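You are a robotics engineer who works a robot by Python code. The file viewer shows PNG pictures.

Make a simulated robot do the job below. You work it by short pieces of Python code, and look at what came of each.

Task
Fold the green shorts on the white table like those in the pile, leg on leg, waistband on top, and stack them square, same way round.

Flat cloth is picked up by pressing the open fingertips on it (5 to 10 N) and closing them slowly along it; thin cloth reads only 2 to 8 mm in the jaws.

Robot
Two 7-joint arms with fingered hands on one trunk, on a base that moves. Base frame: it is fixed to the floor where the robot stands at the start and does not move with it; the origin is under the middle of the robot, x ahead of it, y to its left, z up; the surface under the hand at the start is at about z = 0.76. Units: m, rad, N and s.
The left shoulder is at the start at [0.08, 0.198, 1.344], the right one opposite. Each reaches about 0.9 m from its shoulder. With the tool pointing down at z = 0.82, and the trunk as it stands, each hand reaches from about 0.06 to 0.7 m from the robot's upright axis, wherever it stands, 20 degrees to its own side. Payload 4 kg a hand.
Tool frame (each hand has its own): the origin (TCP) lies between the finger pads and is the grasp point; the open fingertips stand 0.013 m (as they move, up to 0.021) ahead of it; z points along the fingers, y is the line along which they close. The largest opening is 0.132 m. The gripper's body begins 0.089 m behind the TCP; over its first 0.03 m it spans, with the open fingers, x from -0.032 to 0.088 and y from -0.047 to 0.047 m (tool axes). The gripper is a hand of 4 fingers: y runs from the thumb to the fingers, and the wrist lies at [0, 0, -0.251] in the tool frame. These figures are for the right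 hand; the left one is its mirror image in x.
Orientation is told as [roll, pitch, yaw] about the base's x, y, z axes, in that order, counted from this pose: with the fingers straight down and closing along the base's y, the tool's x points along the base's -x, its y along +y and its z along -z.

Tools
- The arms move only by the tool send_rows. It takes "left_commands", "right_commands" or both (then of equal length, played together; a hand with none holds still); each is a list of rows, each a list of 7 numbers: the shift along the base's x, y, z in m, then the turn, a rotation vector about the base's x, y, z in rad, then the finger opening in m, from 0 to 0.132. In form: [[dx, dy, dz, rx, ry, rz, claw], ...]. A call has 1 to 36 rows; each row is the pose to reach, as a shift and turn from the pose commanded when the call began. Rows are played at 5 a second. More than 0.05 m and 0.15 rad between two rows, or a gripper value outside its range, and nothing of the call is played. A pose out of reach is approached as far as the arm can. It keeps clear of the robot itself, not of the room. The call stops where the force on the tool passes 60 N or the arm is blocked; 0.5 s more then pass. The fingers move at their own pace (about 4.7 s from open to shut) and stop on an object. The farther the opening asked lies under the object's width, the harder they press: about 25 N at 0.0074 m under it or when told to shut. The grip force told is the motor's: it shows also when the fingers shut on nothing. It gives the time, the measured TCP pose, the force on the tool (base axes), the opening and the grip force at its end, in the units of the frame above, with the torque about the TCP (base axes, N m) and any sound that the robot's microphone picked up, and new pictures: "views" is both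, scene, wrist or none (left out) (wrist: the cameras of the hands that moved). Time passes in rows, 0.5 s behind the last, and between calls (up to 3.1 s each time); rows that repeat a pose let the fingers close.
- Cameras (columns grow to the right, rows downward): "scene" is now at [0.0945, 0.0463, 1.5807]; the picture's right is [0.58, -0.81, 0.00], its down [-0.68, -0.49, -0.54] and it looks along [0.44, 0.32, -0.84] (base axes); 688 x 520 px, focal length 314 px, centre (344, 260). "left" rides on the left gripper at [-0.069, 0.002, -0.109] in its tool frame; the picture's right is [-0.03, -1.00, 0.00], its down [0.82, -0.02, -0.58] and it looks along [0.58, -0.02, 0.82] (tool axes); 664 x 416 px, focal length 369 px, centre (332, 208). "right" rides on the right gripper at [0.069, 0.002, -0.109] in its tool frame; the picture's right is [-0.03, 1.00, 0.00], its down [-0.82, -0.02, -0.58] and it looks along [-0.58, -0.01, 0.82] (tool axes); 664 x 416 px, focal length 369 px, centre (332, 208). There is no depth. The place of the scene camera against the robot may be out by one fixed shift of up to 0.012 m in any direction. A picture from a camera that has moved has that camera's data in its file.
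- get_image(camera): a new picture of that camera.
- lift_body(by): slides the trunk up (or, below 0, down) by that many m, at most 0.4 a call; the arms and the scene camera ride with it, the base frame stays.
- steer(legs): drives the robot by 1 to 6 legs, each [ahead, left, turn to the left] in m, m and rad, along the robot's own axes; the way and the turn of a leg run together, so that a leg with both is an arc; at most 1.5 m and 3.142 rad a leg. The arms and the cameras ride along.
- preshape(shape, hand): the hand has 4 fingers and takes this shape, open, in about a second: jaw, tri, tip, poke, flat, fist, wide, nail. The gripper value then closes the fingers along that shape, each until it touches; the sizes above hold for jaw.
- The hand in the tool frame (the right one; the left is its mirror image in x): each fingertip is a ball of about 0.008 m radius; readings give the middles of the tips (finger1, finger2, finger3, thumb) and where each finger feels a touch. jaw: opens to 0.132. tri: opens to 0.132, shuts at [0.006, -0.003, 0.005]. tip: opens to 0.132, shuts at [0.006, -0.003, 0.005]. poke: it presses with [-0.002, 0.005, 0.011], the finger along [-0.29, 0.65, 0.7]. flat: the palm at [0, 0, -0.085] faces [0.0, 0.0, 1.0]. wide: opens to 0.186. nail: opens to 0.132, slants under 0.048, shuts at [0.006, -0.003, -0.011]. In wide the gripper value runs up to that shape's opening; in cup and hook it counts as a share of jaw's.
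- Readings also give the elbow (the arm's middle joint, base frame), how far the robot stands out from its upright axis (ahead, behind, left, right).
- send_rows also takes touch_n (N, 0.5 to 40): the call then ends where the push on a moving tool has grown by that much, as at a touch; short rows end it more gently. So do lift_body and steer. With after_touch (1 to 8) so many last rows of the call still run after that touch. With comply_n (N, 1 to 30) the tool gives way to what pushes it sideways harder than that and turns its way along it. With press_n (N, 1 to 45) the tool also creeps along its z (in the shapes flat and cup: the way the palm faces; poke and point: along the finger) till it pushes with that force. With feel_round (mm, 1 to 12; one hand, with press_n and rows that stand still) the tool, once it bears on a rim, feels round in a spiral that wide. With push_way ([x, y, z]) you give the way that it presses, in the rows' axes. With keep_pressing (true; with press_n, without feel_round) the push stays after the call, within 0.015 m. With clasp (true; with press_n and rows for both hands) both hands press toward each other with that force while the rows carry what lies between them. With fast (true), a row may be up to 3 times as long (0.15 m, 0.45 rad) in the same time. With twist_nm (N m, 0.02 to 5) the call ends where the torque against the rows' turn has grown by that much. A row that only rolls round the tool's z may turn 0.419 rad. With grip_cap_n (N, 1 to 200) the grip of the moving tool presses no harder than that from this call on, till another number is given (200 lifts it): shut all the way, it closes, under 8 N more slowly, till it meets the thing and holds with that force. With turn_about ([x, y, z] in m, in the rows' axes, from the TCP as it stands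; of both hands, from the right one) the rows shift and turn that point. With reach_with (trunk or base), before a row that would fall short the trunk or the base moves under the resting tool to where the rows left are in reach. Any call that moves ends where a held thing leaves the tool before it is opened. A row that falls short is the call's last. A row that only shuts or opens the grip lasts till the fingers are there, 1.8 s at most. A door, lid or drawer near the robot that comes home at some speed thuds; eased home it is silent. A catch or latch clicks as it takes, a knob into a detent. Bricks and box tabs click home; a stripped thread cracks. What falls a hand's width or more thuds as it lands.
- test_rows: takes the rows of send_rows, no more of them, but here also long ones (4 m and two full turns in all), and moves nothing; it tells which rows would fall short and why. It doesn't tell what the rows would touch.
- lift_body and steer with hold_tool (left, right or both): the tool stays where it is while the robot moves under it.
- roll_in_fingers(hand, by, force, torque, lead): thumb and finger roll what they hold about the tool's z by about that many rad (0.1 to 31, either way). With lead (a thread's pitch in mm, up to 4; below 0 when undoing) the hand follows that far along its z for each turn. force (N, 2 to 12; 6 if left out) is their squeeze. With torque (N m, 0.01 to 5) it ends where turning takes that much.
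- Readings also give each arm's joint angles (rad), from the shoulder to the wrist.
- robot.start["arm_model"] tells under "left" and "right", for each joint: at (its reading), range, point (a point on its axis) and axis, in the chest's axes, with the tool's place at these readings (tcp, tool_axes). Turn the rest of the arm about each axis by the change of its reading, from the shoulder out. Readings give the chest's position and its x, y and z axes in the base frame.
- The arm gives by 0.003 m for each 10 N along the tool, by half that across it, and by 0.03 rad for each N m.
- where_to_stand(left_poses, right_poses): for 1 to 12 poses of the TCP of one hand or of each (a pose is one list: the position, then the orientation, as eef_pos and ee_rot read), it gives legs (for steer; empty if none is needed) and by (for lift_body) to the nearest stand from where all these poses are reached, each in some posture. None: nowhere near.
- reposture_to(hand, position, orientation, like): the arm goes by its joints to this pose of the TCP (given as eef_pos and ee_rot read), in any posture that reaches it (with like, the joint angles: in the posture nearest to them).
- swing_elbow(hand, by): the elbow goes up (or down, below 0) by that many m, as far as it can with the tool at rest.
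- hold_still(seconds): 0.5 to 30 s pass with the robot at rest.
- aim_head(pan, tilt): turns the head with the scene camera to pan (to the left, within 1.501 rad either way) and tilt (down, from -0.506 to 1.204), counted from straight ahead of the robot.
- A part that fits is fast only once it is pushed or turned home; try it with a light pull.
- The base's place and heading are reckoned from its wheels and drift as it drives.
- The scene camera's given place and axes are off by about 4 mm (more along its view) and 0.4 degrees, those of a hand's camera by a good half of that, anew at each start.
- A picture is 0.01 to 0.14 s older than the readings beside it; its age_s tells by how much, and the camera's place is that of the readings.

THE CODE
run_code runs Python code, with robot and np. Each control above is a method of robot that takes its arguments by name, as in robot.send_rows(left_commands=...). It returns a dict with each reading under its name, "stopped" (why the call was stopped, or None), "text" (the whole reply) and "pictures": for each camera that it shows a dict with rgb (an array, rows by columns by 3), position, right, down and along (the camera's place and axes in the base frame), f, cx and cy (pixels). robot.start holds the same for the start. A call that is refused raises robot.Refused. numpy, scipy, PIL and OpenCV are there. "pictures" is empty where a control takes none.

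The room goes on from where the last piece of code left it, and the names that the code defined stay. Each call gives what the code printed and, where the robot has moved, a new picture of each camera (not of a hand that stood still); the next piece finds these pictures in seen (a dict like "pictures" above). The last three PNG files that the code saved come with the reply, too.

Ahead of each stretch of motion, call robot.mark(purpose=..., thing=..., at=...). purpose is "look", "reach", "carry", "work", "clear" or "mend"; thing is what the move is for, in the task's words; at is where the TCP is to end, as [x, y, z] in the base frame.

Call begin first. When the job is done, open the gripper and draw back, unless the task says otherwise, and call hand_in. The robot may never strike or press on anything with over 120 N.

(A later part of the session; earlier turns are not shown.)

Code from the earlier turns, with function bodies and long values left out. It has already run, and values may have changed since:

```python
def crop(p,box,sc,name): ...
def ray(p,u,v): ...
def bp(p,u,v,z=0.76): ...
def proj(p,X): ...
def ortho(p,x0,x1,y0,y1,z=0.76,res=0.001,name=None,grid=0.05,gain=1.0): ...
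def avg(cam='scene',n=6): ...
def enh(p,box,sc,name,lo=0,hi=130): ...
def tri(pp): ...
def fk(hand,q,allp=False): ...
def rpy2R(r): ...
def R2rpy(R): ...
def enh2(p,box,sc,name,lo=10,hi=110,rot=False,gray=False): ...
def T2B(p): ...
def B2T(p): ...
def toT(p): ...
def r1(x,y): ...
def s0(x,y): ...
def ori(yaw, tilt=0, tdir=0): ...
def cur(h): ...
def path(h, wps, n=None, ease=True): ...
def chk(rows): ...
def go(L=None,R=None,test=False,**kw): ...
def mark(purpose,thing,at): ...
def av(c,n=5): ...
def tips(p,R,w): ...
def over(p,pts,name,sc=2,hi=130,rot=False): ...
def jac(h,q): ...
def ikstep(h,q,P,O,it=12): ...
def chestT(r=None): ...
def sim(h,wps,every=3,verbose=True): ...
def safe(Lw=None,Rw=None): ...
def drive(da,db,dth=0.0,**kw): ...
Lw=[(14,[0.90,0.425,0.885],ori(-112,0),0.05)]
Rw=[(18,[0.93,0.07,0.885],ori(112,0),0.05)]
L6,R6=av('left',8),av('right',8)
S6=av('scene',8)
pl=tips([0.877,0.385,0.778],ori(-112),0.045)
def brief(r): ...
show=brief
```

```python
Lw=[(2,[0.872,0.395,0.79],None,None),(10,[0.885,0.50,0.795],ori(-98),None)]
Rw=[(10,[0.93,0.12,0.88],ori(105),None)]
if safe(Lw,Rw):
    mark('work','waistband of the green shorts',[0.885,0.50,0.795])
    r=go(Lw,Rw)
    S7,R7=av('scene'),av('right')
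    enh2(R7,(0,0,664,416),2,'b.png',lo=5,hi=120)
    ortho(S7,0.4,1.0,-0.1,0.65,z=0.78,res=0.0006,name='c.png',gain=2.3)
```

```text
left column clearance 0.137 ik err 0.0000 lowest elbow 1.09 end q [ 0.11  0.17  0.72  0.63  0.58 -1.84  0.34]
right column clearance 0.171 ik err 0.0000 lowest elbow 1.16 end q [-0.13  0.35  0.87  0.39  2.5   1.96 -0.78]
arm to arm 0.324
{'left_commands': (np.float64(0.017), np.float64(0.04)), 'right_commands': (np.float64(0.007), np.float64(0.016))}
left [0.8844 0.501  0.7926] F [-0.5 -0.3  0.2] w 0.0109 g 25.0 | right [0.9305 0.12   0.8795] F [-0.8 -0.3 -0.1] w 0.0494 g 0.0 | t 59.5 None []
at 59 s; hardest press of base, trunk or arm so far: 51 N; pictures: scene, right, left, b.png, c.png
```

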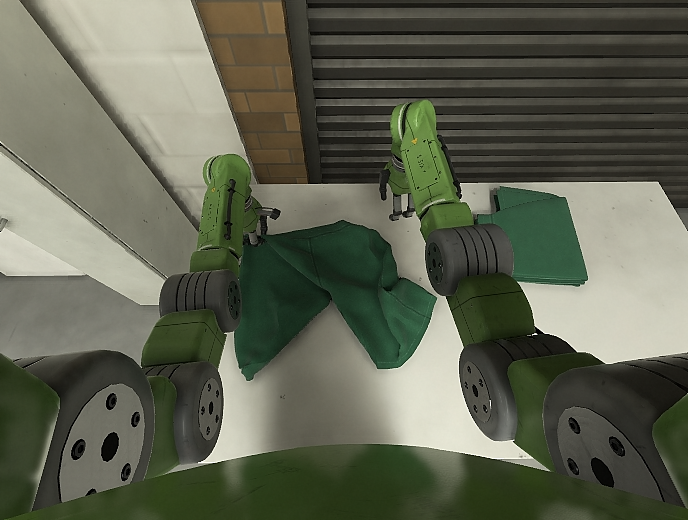

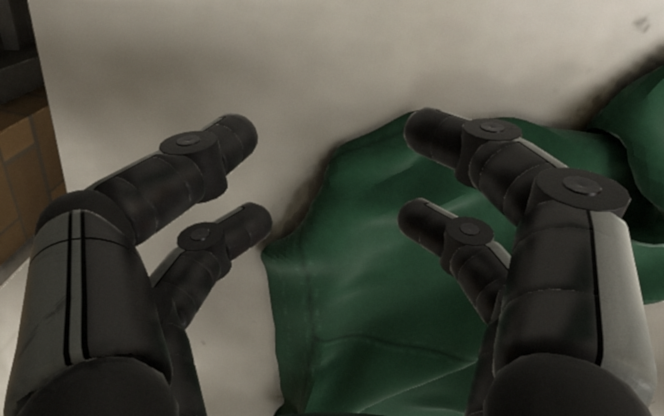

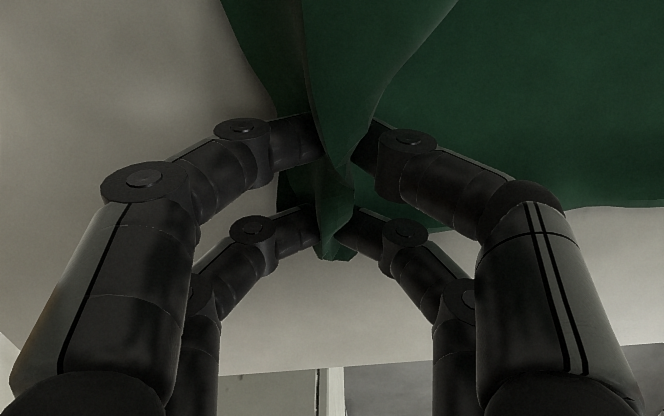

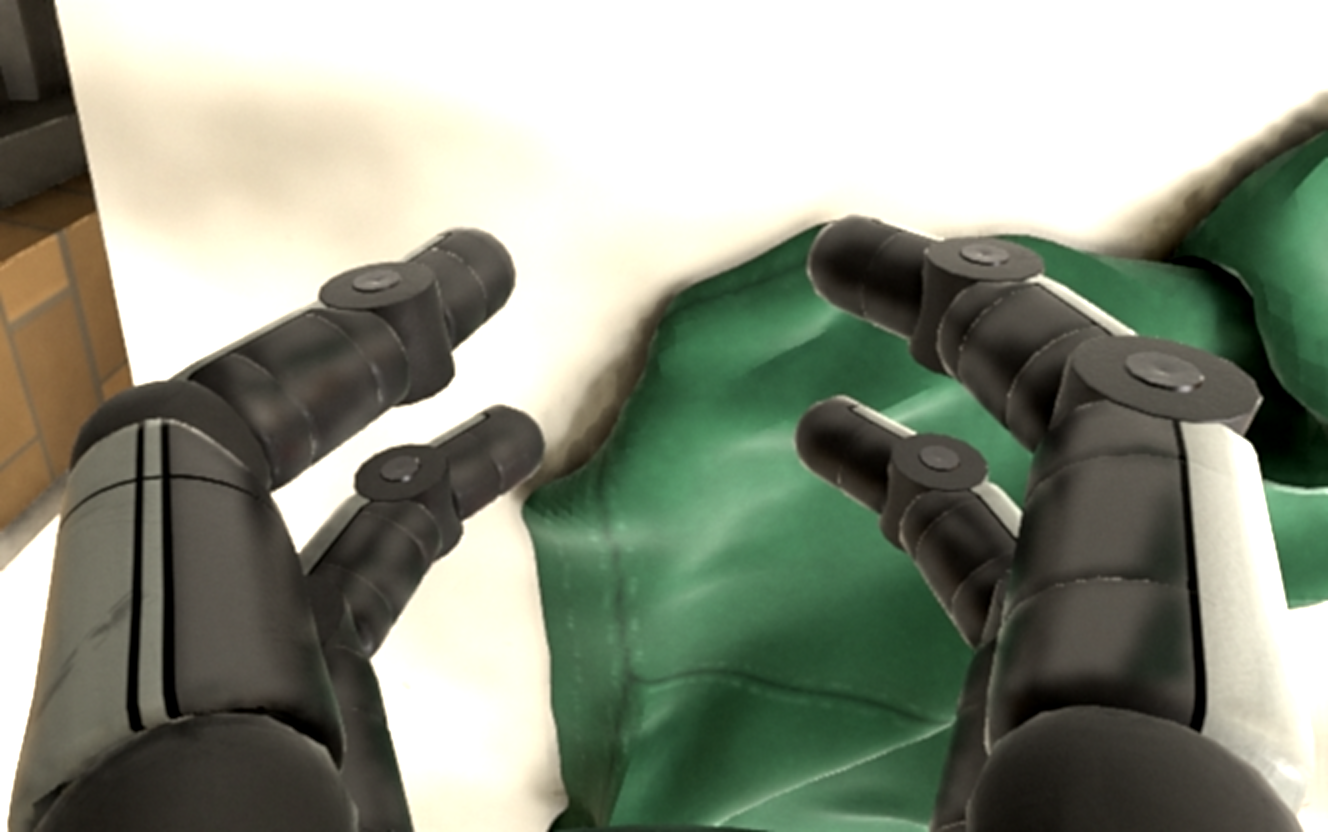

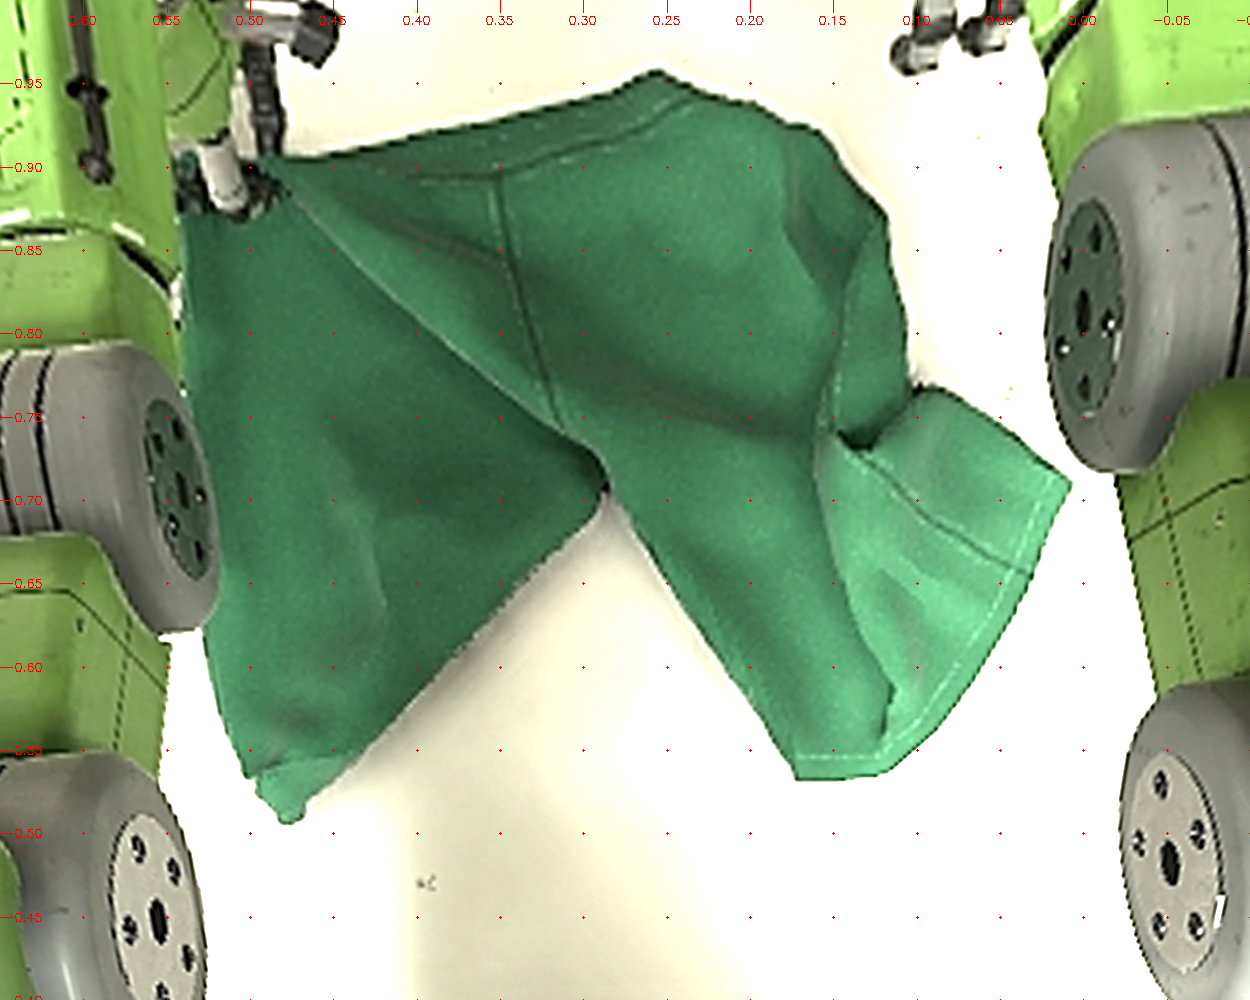

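```python
Lw=[(14,[0.90,0.47,1.10],ori(-95,20),None)]
Rw=[(14,[0.92,0.14,0.89],ori(100,25,90),0.07)]
if safe(Lw,Rw):
    mark('work','waistband of the green shorts',[0.90,0.47,1.10])
    r=go(Lw,Rw)
    S7,R7=av('scene'),av('right')
    enh2(R7,(0,0,664,416),2,'b.png',lo=5,hi=120,rot=True)
    enh2(S7,(200,110,440,350),4,'a.png',lo=10,hi=110)
```

```text
left column clearance 0.094 ik err 0.0000 lowest elbow 1.10 end q [ 0.05 -0.14  1.53  0.84  0.93 -2.41  0.79]
right column clearance 0.165 ik err 0.0000 lowest elbow 1.10 end q [ 0.04  0.37  0.49  0.88  2.82  2.17 -0.89]
arm to arm 0.383
{'left_commands': (np.float64(0.03), np.float64(0.034)), 'right_commands': (np.float64(0.002), np.float64(0.043))}
left [0.9005 0.4698 1.1001] F [ 1.8  2.1 -1.9] w 0.0107 g 25.1 | right [0.9192 0.14   0.8903] F [-1.5  1.  -0.5] w 0.0694 g 0.0 | t 62.9 None []
at 64 s; hardest press of base, trunk or arm so far: 51 N; pictures: scene, right, left, b.png, a.png
```

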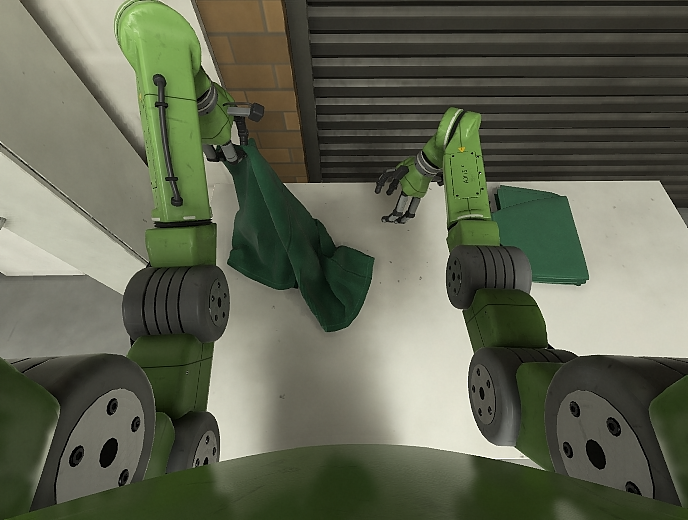

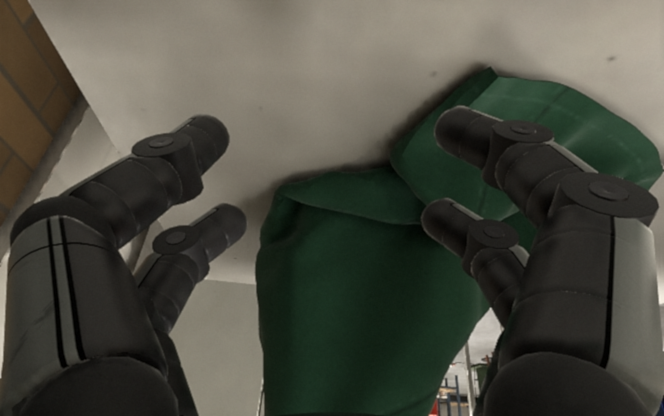

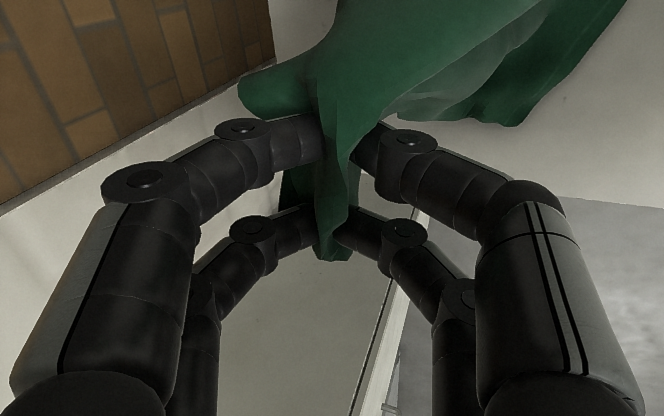

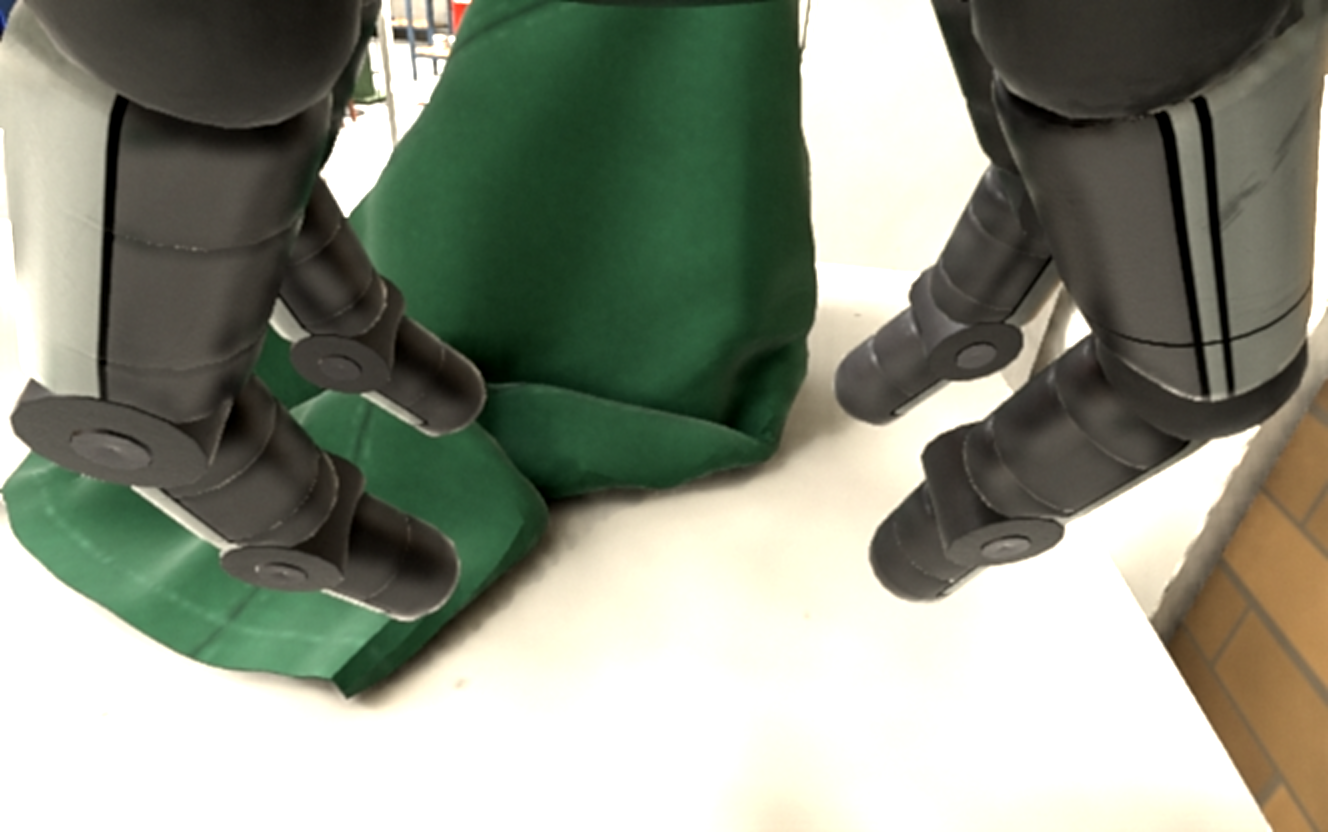

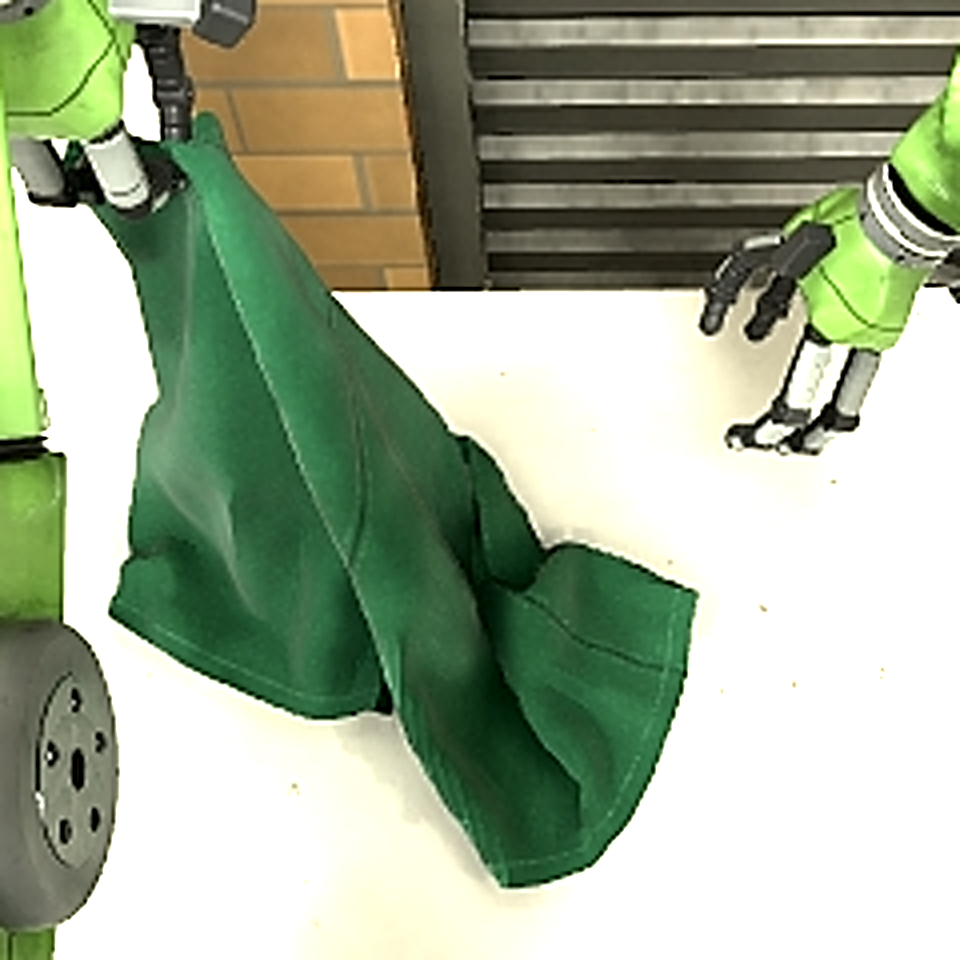

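```python
Lw=[(9,[0.91,0.45,1.24],ori(-125,38),None),(20,[0.92,0.42,1.35],ori(-205,50),None)]
Rw=[(18,[0.86,0.10,1.02],ori(98,55,85),0.12)]
ok=safe(Lw,Rw);t=go(Lw,Rw,test=True)
if ok and 'every row is in reach' in t['text']:
    mark('work','waistband of the green shorts',[0.92,0.42,1.35])
    r=go(Lw,Rw)
    S7,R7=av('scene'),av('right')
    enh2(R7,(0,0,664,416),2,'b.png',lo=5,hi=120,rot=True)
    enh2(S7,(180,40,440,320),4,'a.png',lo=10,hi=110)
```

```text
left column clearance 0.098 ik err 0.0000 lowest elbow 1.18 end q [-0.08  0.31  1.34  1.24  1.1  -2.73 -0.81]
right column clearance 0.162 ik err 0.0587 lowest elbow 1.05 end q [ 0.35  0.6  -0.16  1.54  2.87  2.79 -1.3 ]
arm to arm 0.399
{'left_commands': (np.float64(0.019), np.float64(0.167)), 'right_commands': (np.float64(0.011), np.float64(0.04))}
right hand would fall short: row 11, 12, 13, 14, 15, 16, 17, 18, 19, 20 (row 11: joint 5 at its end (1 is at the shoulder); short by 0.01 m and 0.035 rad; another posture of the arm reaches the last pose; with reach_with the robot looks for a place from which the rows are in reach)
left fingertips at the last pose, as now bent (base frame): [[0.797, 0.607, 1.334], [0.821, 0.595, 1.358], [0.823, 0.611, 1.364], [0.799, 0.623, 1.339]]
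right fingertips at the last pose, as now bent (base frame): [[0.783, 0.266, 0.995], [0.773, 0.285, 1.024], [0.854, 0.306, 1.039], [0.865, 0.288, 1.01]]
at 64 s; hardest press of base, trunk or arm so far: 51 N; pictures: scene
```

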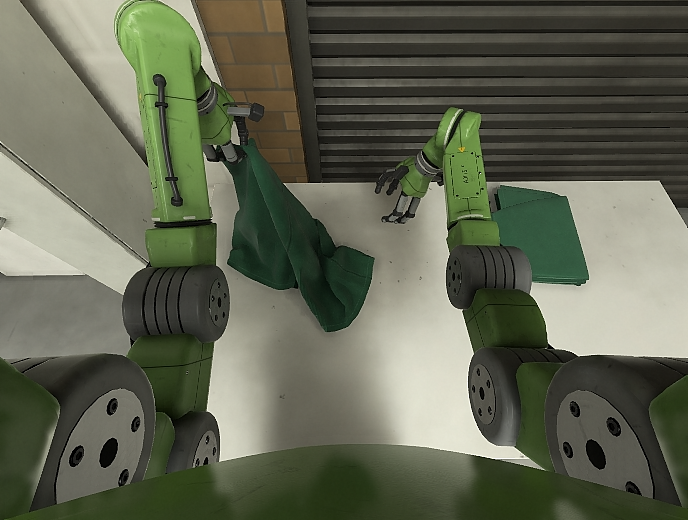

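```python
for tl,td,p in [(30,60,[0.88,0.12,1.05]),(35,50,[0.88,0.12,1.08]),(40,60,[0.88,0.12,1.05]),(35,75,[0.88,0.12,1.05]),(45,60,[0.84,0.12,1.05]),(45,70,[0.84,0.14,1.08])]:
    Rw=[(18,p,ori(98,tl,td),0.12)];print(tl,td,p,end=' ');safe(None,Rw)
```

```text
30 60 [0.88, 0.12, 1.05] right column clearance 0.094 ik err 0.0000 lowest elbow 1.12 end q [ 0.1  -0.15  1.29  1.01  2.73  2.4  -0.93]
35 50 [0.88, 0.12, 1.08] right column clearance 0.082 ik err 0.0000 lowest elbow 1.12 end q [ 0.11 -0.22  1.3   1.17  2.8   2.33 -0.87]
40 60 [0.88, 0.12, 1.05] right column clearance 0.121 ik err 0.0000 lowest elbow 1.07 end q [ 0.18  0.05  0.71  1.53  2.87  2.48 -0.92]
35 75 [0.88, 0.12, 1.05] right column clearance 0.112 ik err 0.0000 lowest elbow 1.12 end q [ 0.16 -0.04  1.24  0.88  2.81  2.5  -1.  ]
45 60 [0.84, 0.12, 1.05] right column clearance 0.122 ik err 0.0025 lowest elbow 1.02 end q [ 0.24  0.38 -0.15  2.21  2.87  2.65 -0.96]
45 70 [0.84, 0.14, 1.08] right column clearance 0.115 ik err 0.0000 lowest elbow 1.07 end q [ 0.21  0.02  0.73  1.61  2.87  2.71 -0.96]
at 64 s; hardest press of base, trunk or arm so far: 51 N; pictures: none, as the robot has not moved
```

```python
Lw=[(9,[0.91,0.45,1.24],ori(-130,38),None),(22,[0.92,0.42,1.35],ori(-205,50),None)]
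Rw=[(18,[0.88,0.10,1.05],ori(98,35,72),0.12)]
ok=safe(Lw,Rw);t=go(Lw,Rw,test=True)
if ok and 'every row is in reach' in t['text']:
    mark('work','waistband of the green shorts',[0.92,0.42,1.35])
    r=go(Lw,Rw)
    S7,R7=av('scene'),av('right')
    enh2(R7,(0,0,664,416),2,'b.png',lo=5,hi=120,rot=True)
    enh2(S7,(180,40,440,320),4,'a.png',lo=10,hi=110)
```

```text
left column clearance 0.098 ik err 0.0000 lowest elbow 1.18 end q [-0.08  0.31  1.34  1.24  1.1  -2.73 -0.81]
right column clearance 0.109 ik err 0.0000 lowest elbow 1.12 end q [ 0.2  -0.06  1.25  0.89  2.81  2.5  -1.04]
arm to arm 0.393
{'left_commands': (np.float64(0.02), np.float64(0.131)), 'right_commands': (np.float64(0.013), np.float64(0.017))}
every row is in reach
left fingertips at the last pose, as now bent (base frame): [[0.797, 0.607, 1.334], [0.821, 0.595, 1.358], [0.823, 0.611, 1.364], [0.799, 0.623, 1.339]]
right fingertips at the last pose, as now bent (base frame): [[0.805, 0.264, 1.026], [0.793, 0.292, 1.044], [0.872, 0.315, 1.066], [0.885, 0.287, 1.047]]
{'left_commands': (np.float64(0.02), np.float64(0.131)), 'right_commands': (np.float64(0.013), np.float64(0.017))}
left [0.9189 0.4202 1.3507] F [1.2 1.  0. ] w 0.0107 g 24.6 | right [0.8803 0.0995 1.05  ] F [-0.7  1.8 -0.6] w 0.1201 g 0.0 | t 69.4 None []
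at 73 s; hardest press of base, trunk or arm so far: 51 N; pictures: scene, right, left, b.png, a.png
```

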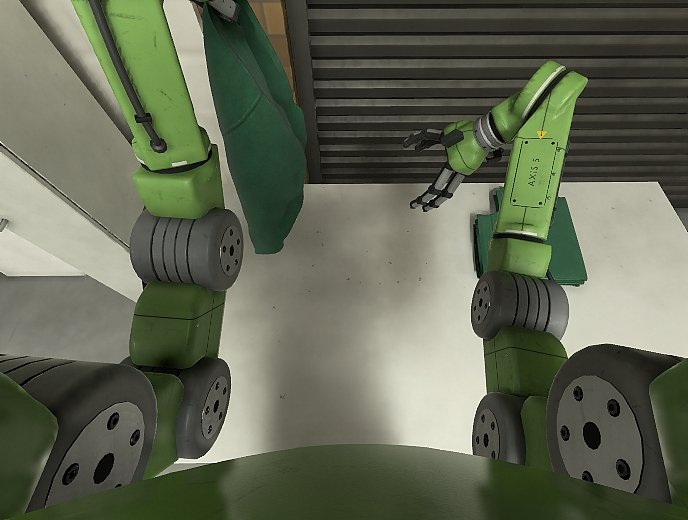

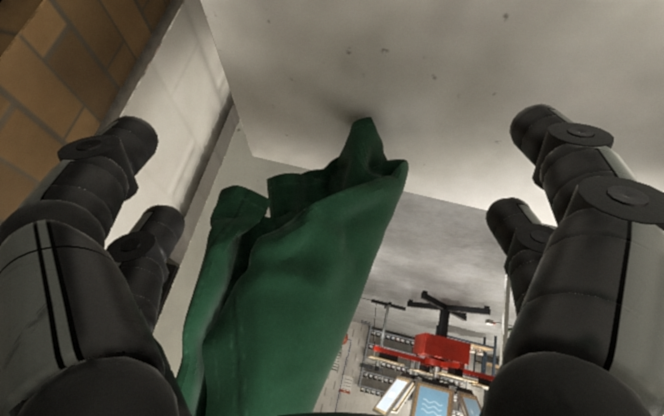

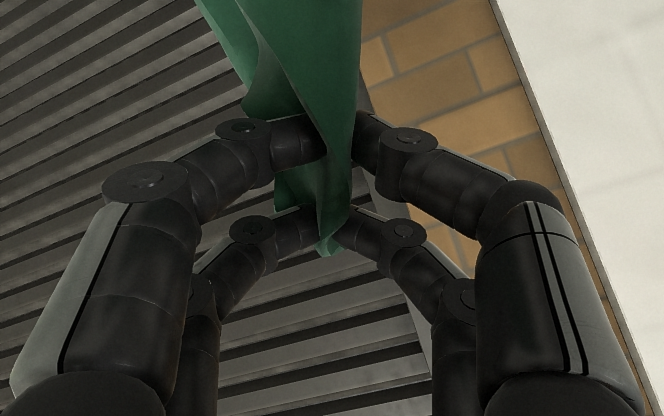

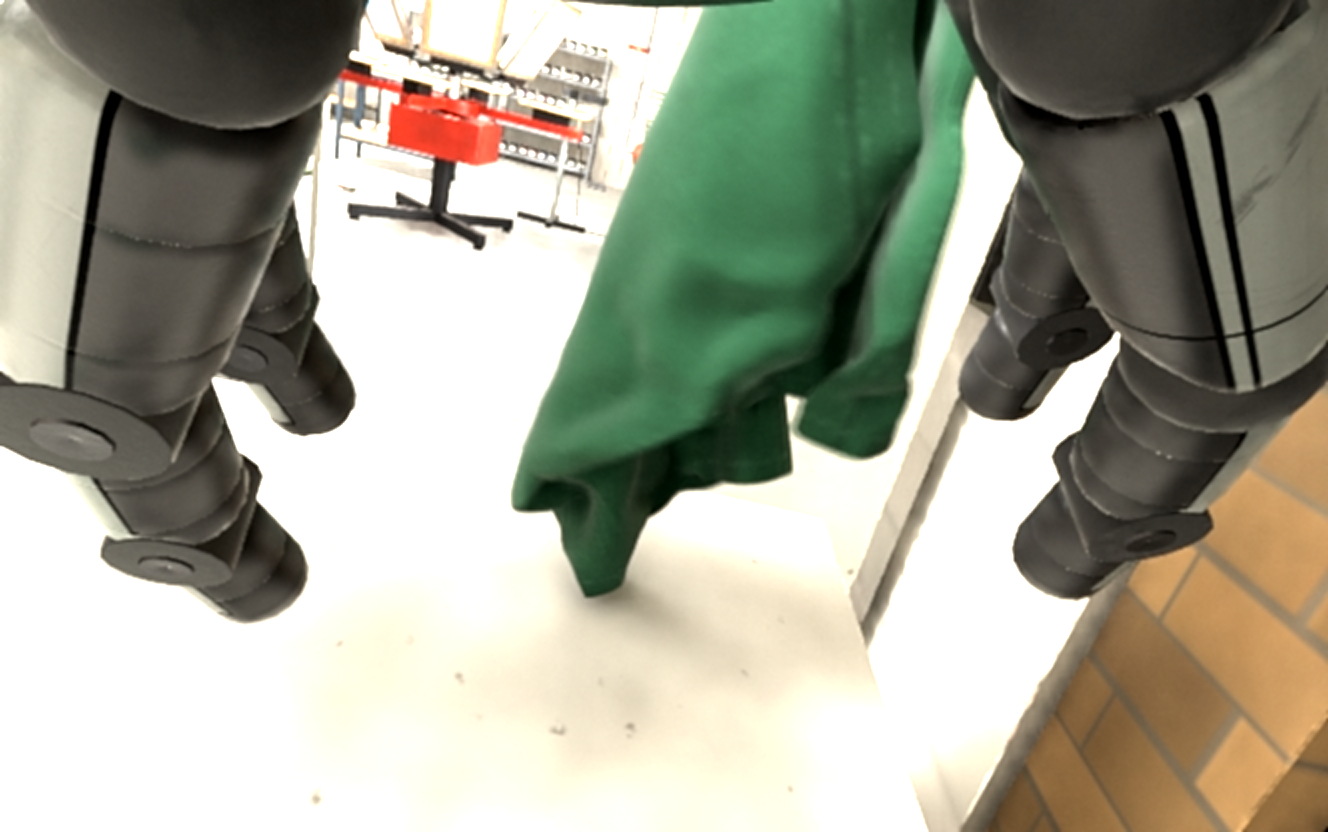

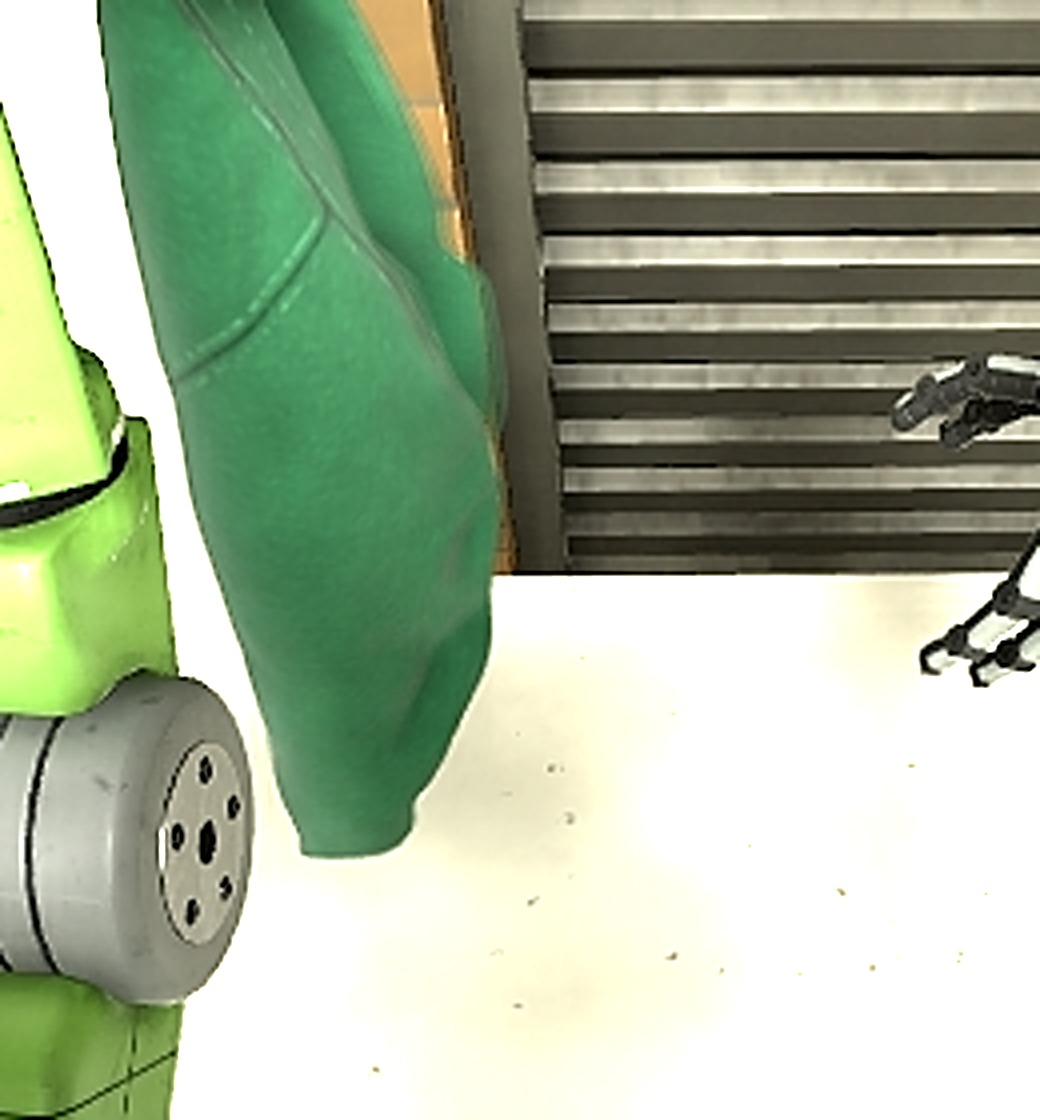

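```python
S7,R7=av('scene',10),av('right',12)
enh2(R7,(160,160,380,416),4,'b.png',lo=15,hi=125,rot=True,gray=True)
enh2(S7,(195,0,330,200),6,'a.png',lo=30,hi=100,gray=True)
print(R7['position'],R7['along'],R7['right'])
```

```text
[ 0.87220799 -0.01754302  1.1025    ] [ 0.04588029  0.93089844 -0.3623    ] [-0.97116131 -0.04336421 -0.2344    ]
at 74 s; hardest press of base, trunk or arm so far: 51 N; pictures: b.png, a.png
```

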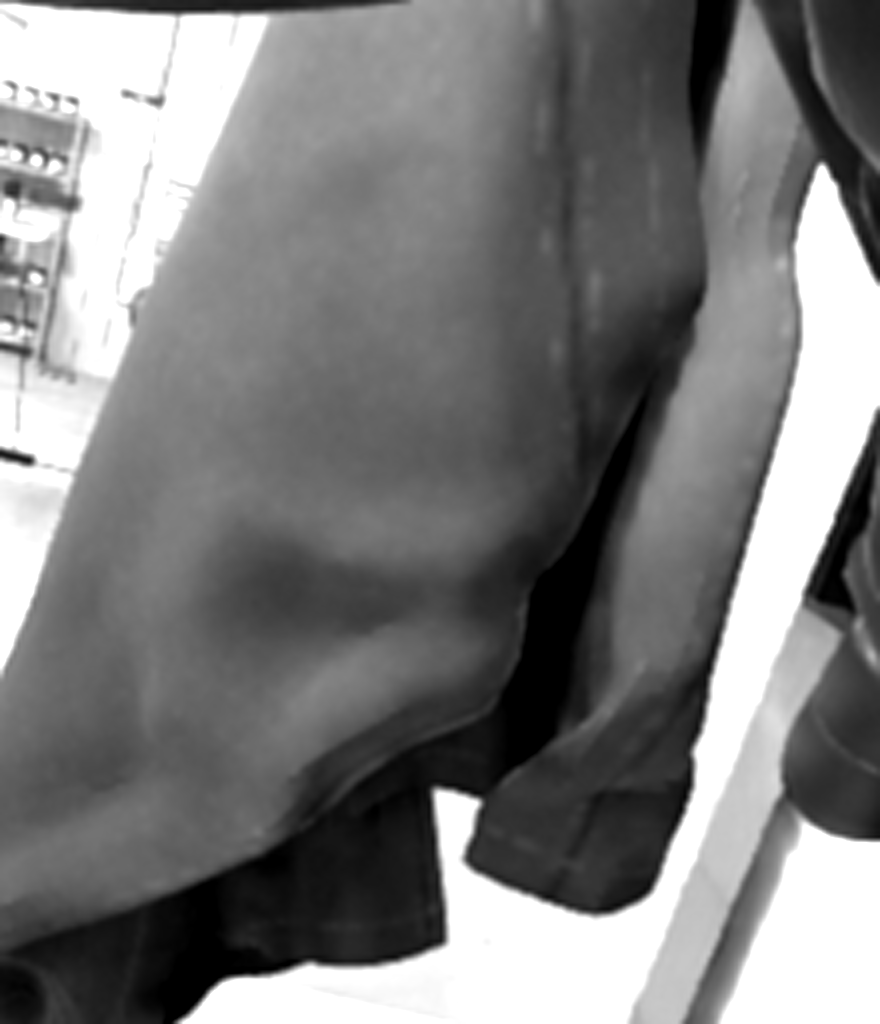

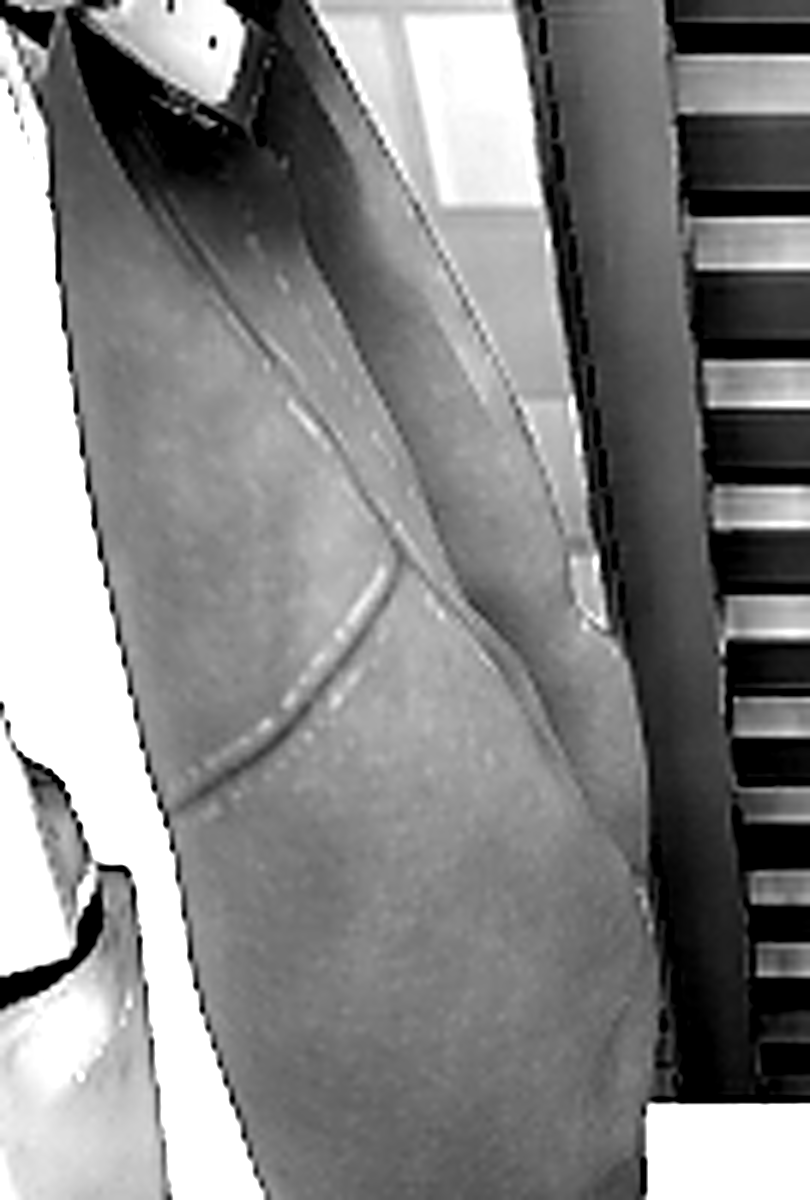

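```python
def r7(x,y): return (R7,380-x/4-.5,416-y/4-.5)
for n,uv in [('corner',(705,290)),('line end',(580,510)),('hip seam',(490,710)),('line top',(560,50))]:
    p,u,v=r7(*uv);d=ray(p,u,v)
    for b in (0.33,0.37,0.41):
        X=p['position']+d*(b-p['position'][1])/d[1];print(n,X.round(3),proj(S7,X).round(0),end=' | ')
    print()
for dy in (-60,-80,-100):
  for tl,extra,p in [(50,0,[0.92,0.38,1.35]),(60,0,[0.92,0.36,1.35]),(58,25,[0.92,0.36,1.35]),(65,15,[0.90,0.36,1.35])]:
    Lw=[(18,p,ori(-205+dy,tl,dy+extra),None)];print(dy,tl,extra,end=' ');safe(Lw,None)
```

```text
corner [0.969 0.33  1.118] [305. 123.] | corner [0.98 0.37 1.12] [286. 119.] | corner [0.991 0.41  1.122] [267. 114.] | 
line end [0.958 0.33  1.067] [308. 146.] | line end [0.968 0.37  1.063] [290. 144.] | line end [0.978 0.41  1.058] [273. 143.] | 
hip seam [0.953 0.33  1.016] [310. 165.] | hip seam [0.962 0.37  1.006] [294. 165.] | hip seam [0.971 0.41  0.996] [278. 165.] | 
line top [0.923 0.33  1.155] [302. 123.] | line top [0.929 0.37  1.162] [281. 118.] | line top [0.935 0.41  1.168] [259. 113.] | 
-60 50 0 left column clearance 0.156 ik err 0.0000 lowest elbow 1.23 end q [ 0.23  0.52  1.35  0.68  2.04 -2.65 -1.53]
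-60 60 0 left column clearance 0.153 ik err 0.0000 lowest elbow 1.22 end q [ 0.24  0.41  1.23  0.96  1.97 -2.4  -1.65]
-60 58 25 left column clearance 0.153 ik err 0.0000 lowest elbow 1.20 end q [ 0.1   0.28  1.22  1.33  1.54 -2.41 -1.74]
-60 65 15 left column clearance 0.143 ik err 0.0000 lowest elbow 1.18 end q [ 0.22  0.2   1.2   1.39  1.71 -2.26 -1.76]
-80 50 0 left column clearance 0.156 ik err 0.0000 lowest elbow 1.23 end q [ 0.25  0.79  1.32  0.18  2.31 -2.83 -1.75]
-80 60 0 left column clearance 0.154 ik err 0.0000 lowest elbow 1.23 end q [ 0.26  0.66  1.13  0.59  2.35 -2.65 -1.76]
-80 58 25 left column clearance 0.153 ik err 0.0000 lowest elbow 1.21 end q [ 0.22  0.42  1.17  1.09  1.93 -2.45 -1.95]
-80 65 15 left column clearance 0.146 ik err 0.0000 lowest elbow 1.20 end q [ 0.29  0.38  1.15  1.08  2.11 -2.38 -1.93]
-100 50 0 left column clearance 0.156 ik err 0.0658 lowest elbow 1.23 end q [ 0.18  1.77  0.02  0.12  2.2  -2.81 -2.28]
-100 60 0 left column clearance 0.154 ik err 0.0625 lowest elbow 1.23 end q [ 0.14  1.14  0.6   0.36  2.5  -2.83 -1.95]
-100 58 25 left column clearance 0.152 ik err 0.0000 lowest elbow 1.21 end q [ 0.25  0.64  1.08  0.77  2.3  -2.65 -2.08]
-100 65 15 left column clearance 0.148 ik err 0.0000 lowest elbow 1.21 end q [ 0.29  0.62  1.07  0.69  2.54 -2.7  -1.97]
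at 74 s; hardest press of base, trunk or arm so far: 51 N; pictures: none, as the robot has not moved
```

```python
Lw=[(18,[0.93,0.39,1.33],ori(-300,58,-70),None)]
Rw=[(16,[0.88,0.14,1.13],ori(98,38,65),0.09)]
ok=safe(Lw,Rw);t=go(Lw,Rw,test=True)
if ok and 'every row is in reach' in t['text']:
    mark('work','waistband of the green shorts',[0.93,0.39,1.33])
    r=go(Lw,Rw)
```

```text
left column clearance 0.152 ik err 0.0000 lowest elbow 1.21 end q [ 0.31  0.59  1.04  0.84  2.23 -2.6  -2.12]
right column clearance 0.108 ik err 0.0000 lowest elbow 1.14 end q [ 0.13 -0.06  1.33  1.    2.81  2.54 -0.92]
arm to arm 0.394
{'left_commands': (np.float64(0.003), np.float64(0.119)), 'right_commands': (np.float64(0.008), np.float64(0.008))}
every row is in reach
left fingertips at the last pose, as now bent (base frame): [[0.83, 0.591, 1.315], [0.812, 0.566, 1.333], [0.825, 0.566, 1.344], [0.843, 0.591, 1.324]]
right fingertips at the last pose, as now bent (base frame): [[0.774, 0.3, 1.092], [0.761, 0.327, 1.112], [0.885, 0.358, 1.158], [0.899, 0.331, 1.139]]
{'left_commands': (np.float64(0.003), np.float64(0.119)), 'right_commands': (np.float64(0.008), np.float64(0.008))}
left [0.9301 0.3904 1.3294] F [ 3.2 -1.  -1.4] w 0.0104 g 25.0 | right [0.8804 0.1412 1.1302] F [-1.5  0.8  0.3] w 0.0884 g 0.1 | t 78.4 None []
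at 79 s; hardest press of base, trunk or arm so far: 51 N; pictures: scene, right, left
```

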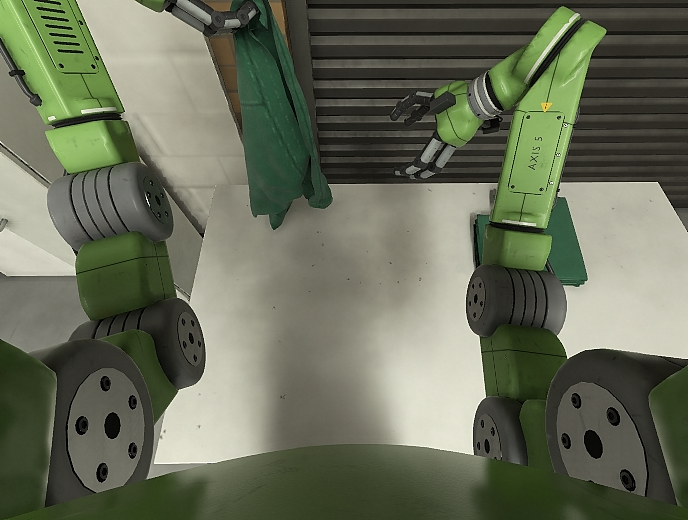

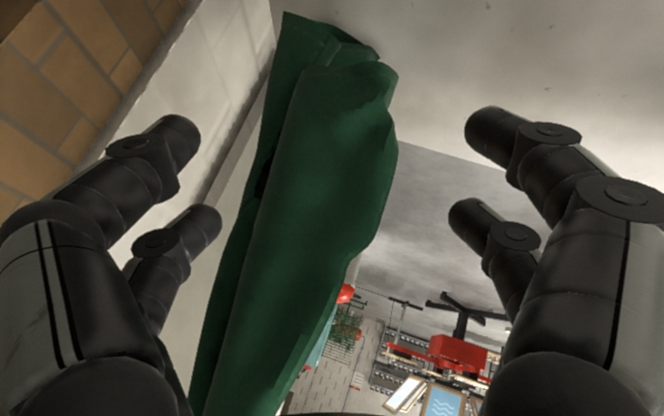

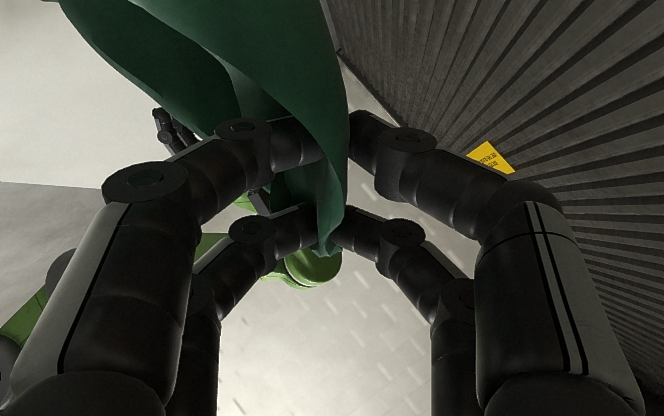

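```python
S8,R8=av('scene',8),av('right',8)
enh2(R8,(0,0,664,416),2,'b.png',lo=5,hi=130,rot=True)
enh2(S8,(200,0,420,280),4,'a.png',lo=10,hi=110)
```

```text
at 79 s; hardest press of base, trunk or arm so far: 51 N; pictures: b.png, a.png
```

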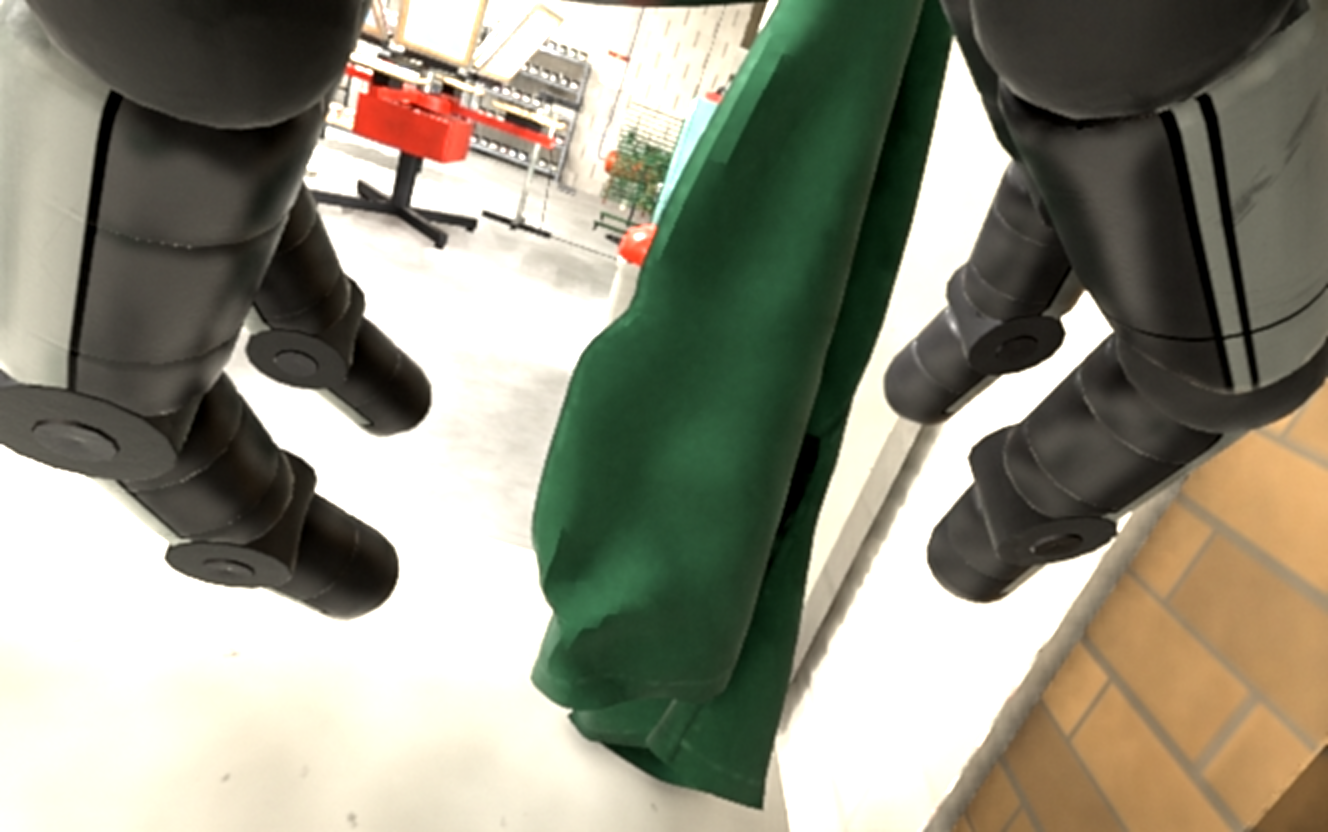

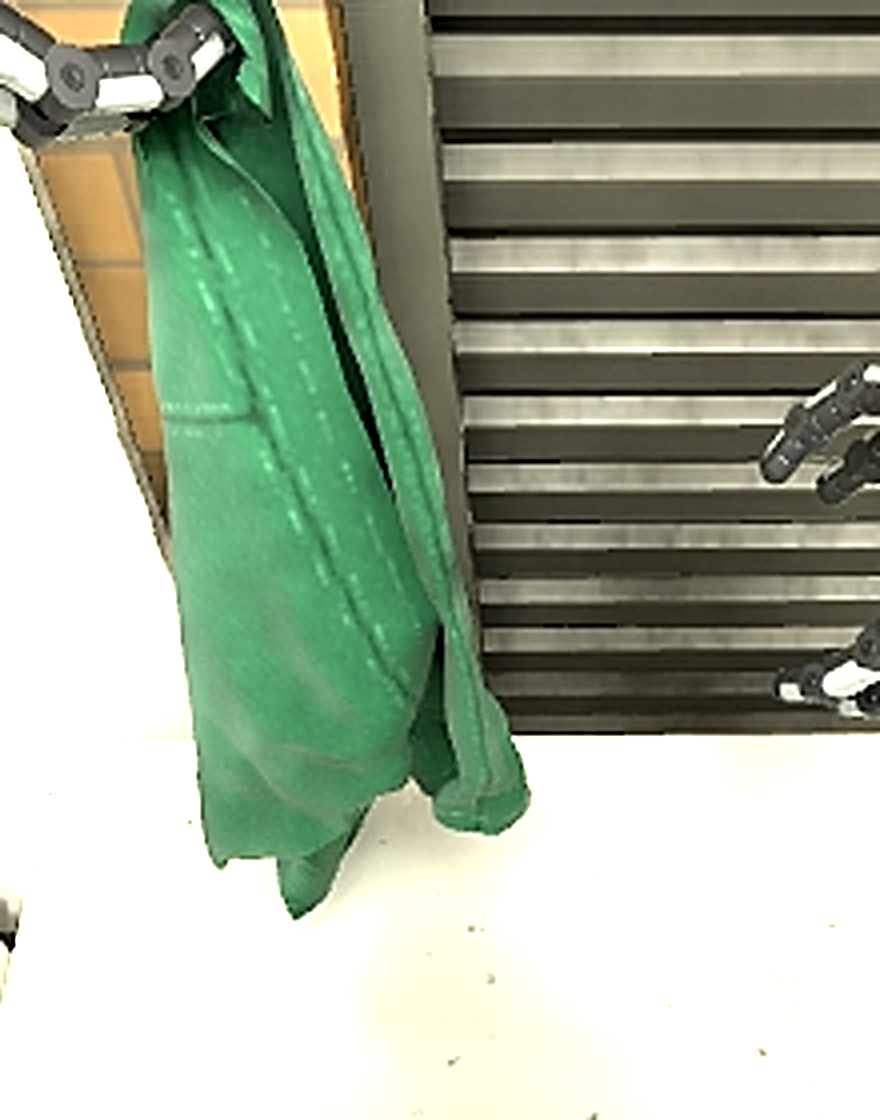

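```python
enh2(R8,(260,0,420,160),7,'b.png',lo=10,hi=100,rot=True,gray=True)
enh2(S8,(270,130,350,240),10,'a.png',lo=25,hi=110,gray=True)
for v in (40,60,80,100,140,200,250):
    row=R8['rgb'][v];m=(row[:,1]-row[:,0]>12);u=np.where(m[200:420])[0].max()+200
    d=ray(R8,u,v);print(v,u,[( (R8['position']+d*(b-R8['position'][1])/d[1]).round(3),proj(S8,R8['position']+d*(b-R8['position'][1])/d[1]).round(0)) for b in (0.28,0.32)])
```

```text
40 338 [(array([0.94 , 0.28 , 0.932]), array([333., 192.])), (array([0.952, 0.32 , 0.893]), array([318., 198.]))]
60 376 [(array([0.901, 0.28 , 0.942]), array([332., 202.])), (array([0.907, 0.32 , 0.905]), array([317., 209.]))]
80 396 [(array([0.879, 0.28 , 0.957]), array([332., 206.])), (array([0.881, 0.32 , 0.922]), array([316., 213.]))]
100 389 [(array([0.879, 0.28 , 0.979]), array([332., 200.])), (array([0.881, 0.32 , 0.948]), array([316., 207.]))]
140 395 [(array([0.864, 0.28 , 1.015]), array([331., 195.])), (array([0.864, 0.32 , 0.989]), array([314., 203.]))]
200 385 [(array([0.857, 0.28 , 1.067]), array([330., 182.])), (array([0.856, 0.32 , 1.05 ]), array([311., 188.]))]
250 361 [(array([0.863, 0.28 , 1.11 ]), array([329., 165.])), (array([0.862, 0.32 , 1.099]), array([309., 169.]))]
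at 79 s; hardest press of base, trunk or arm so far: 51 N; pictures: b.png, a.png
```

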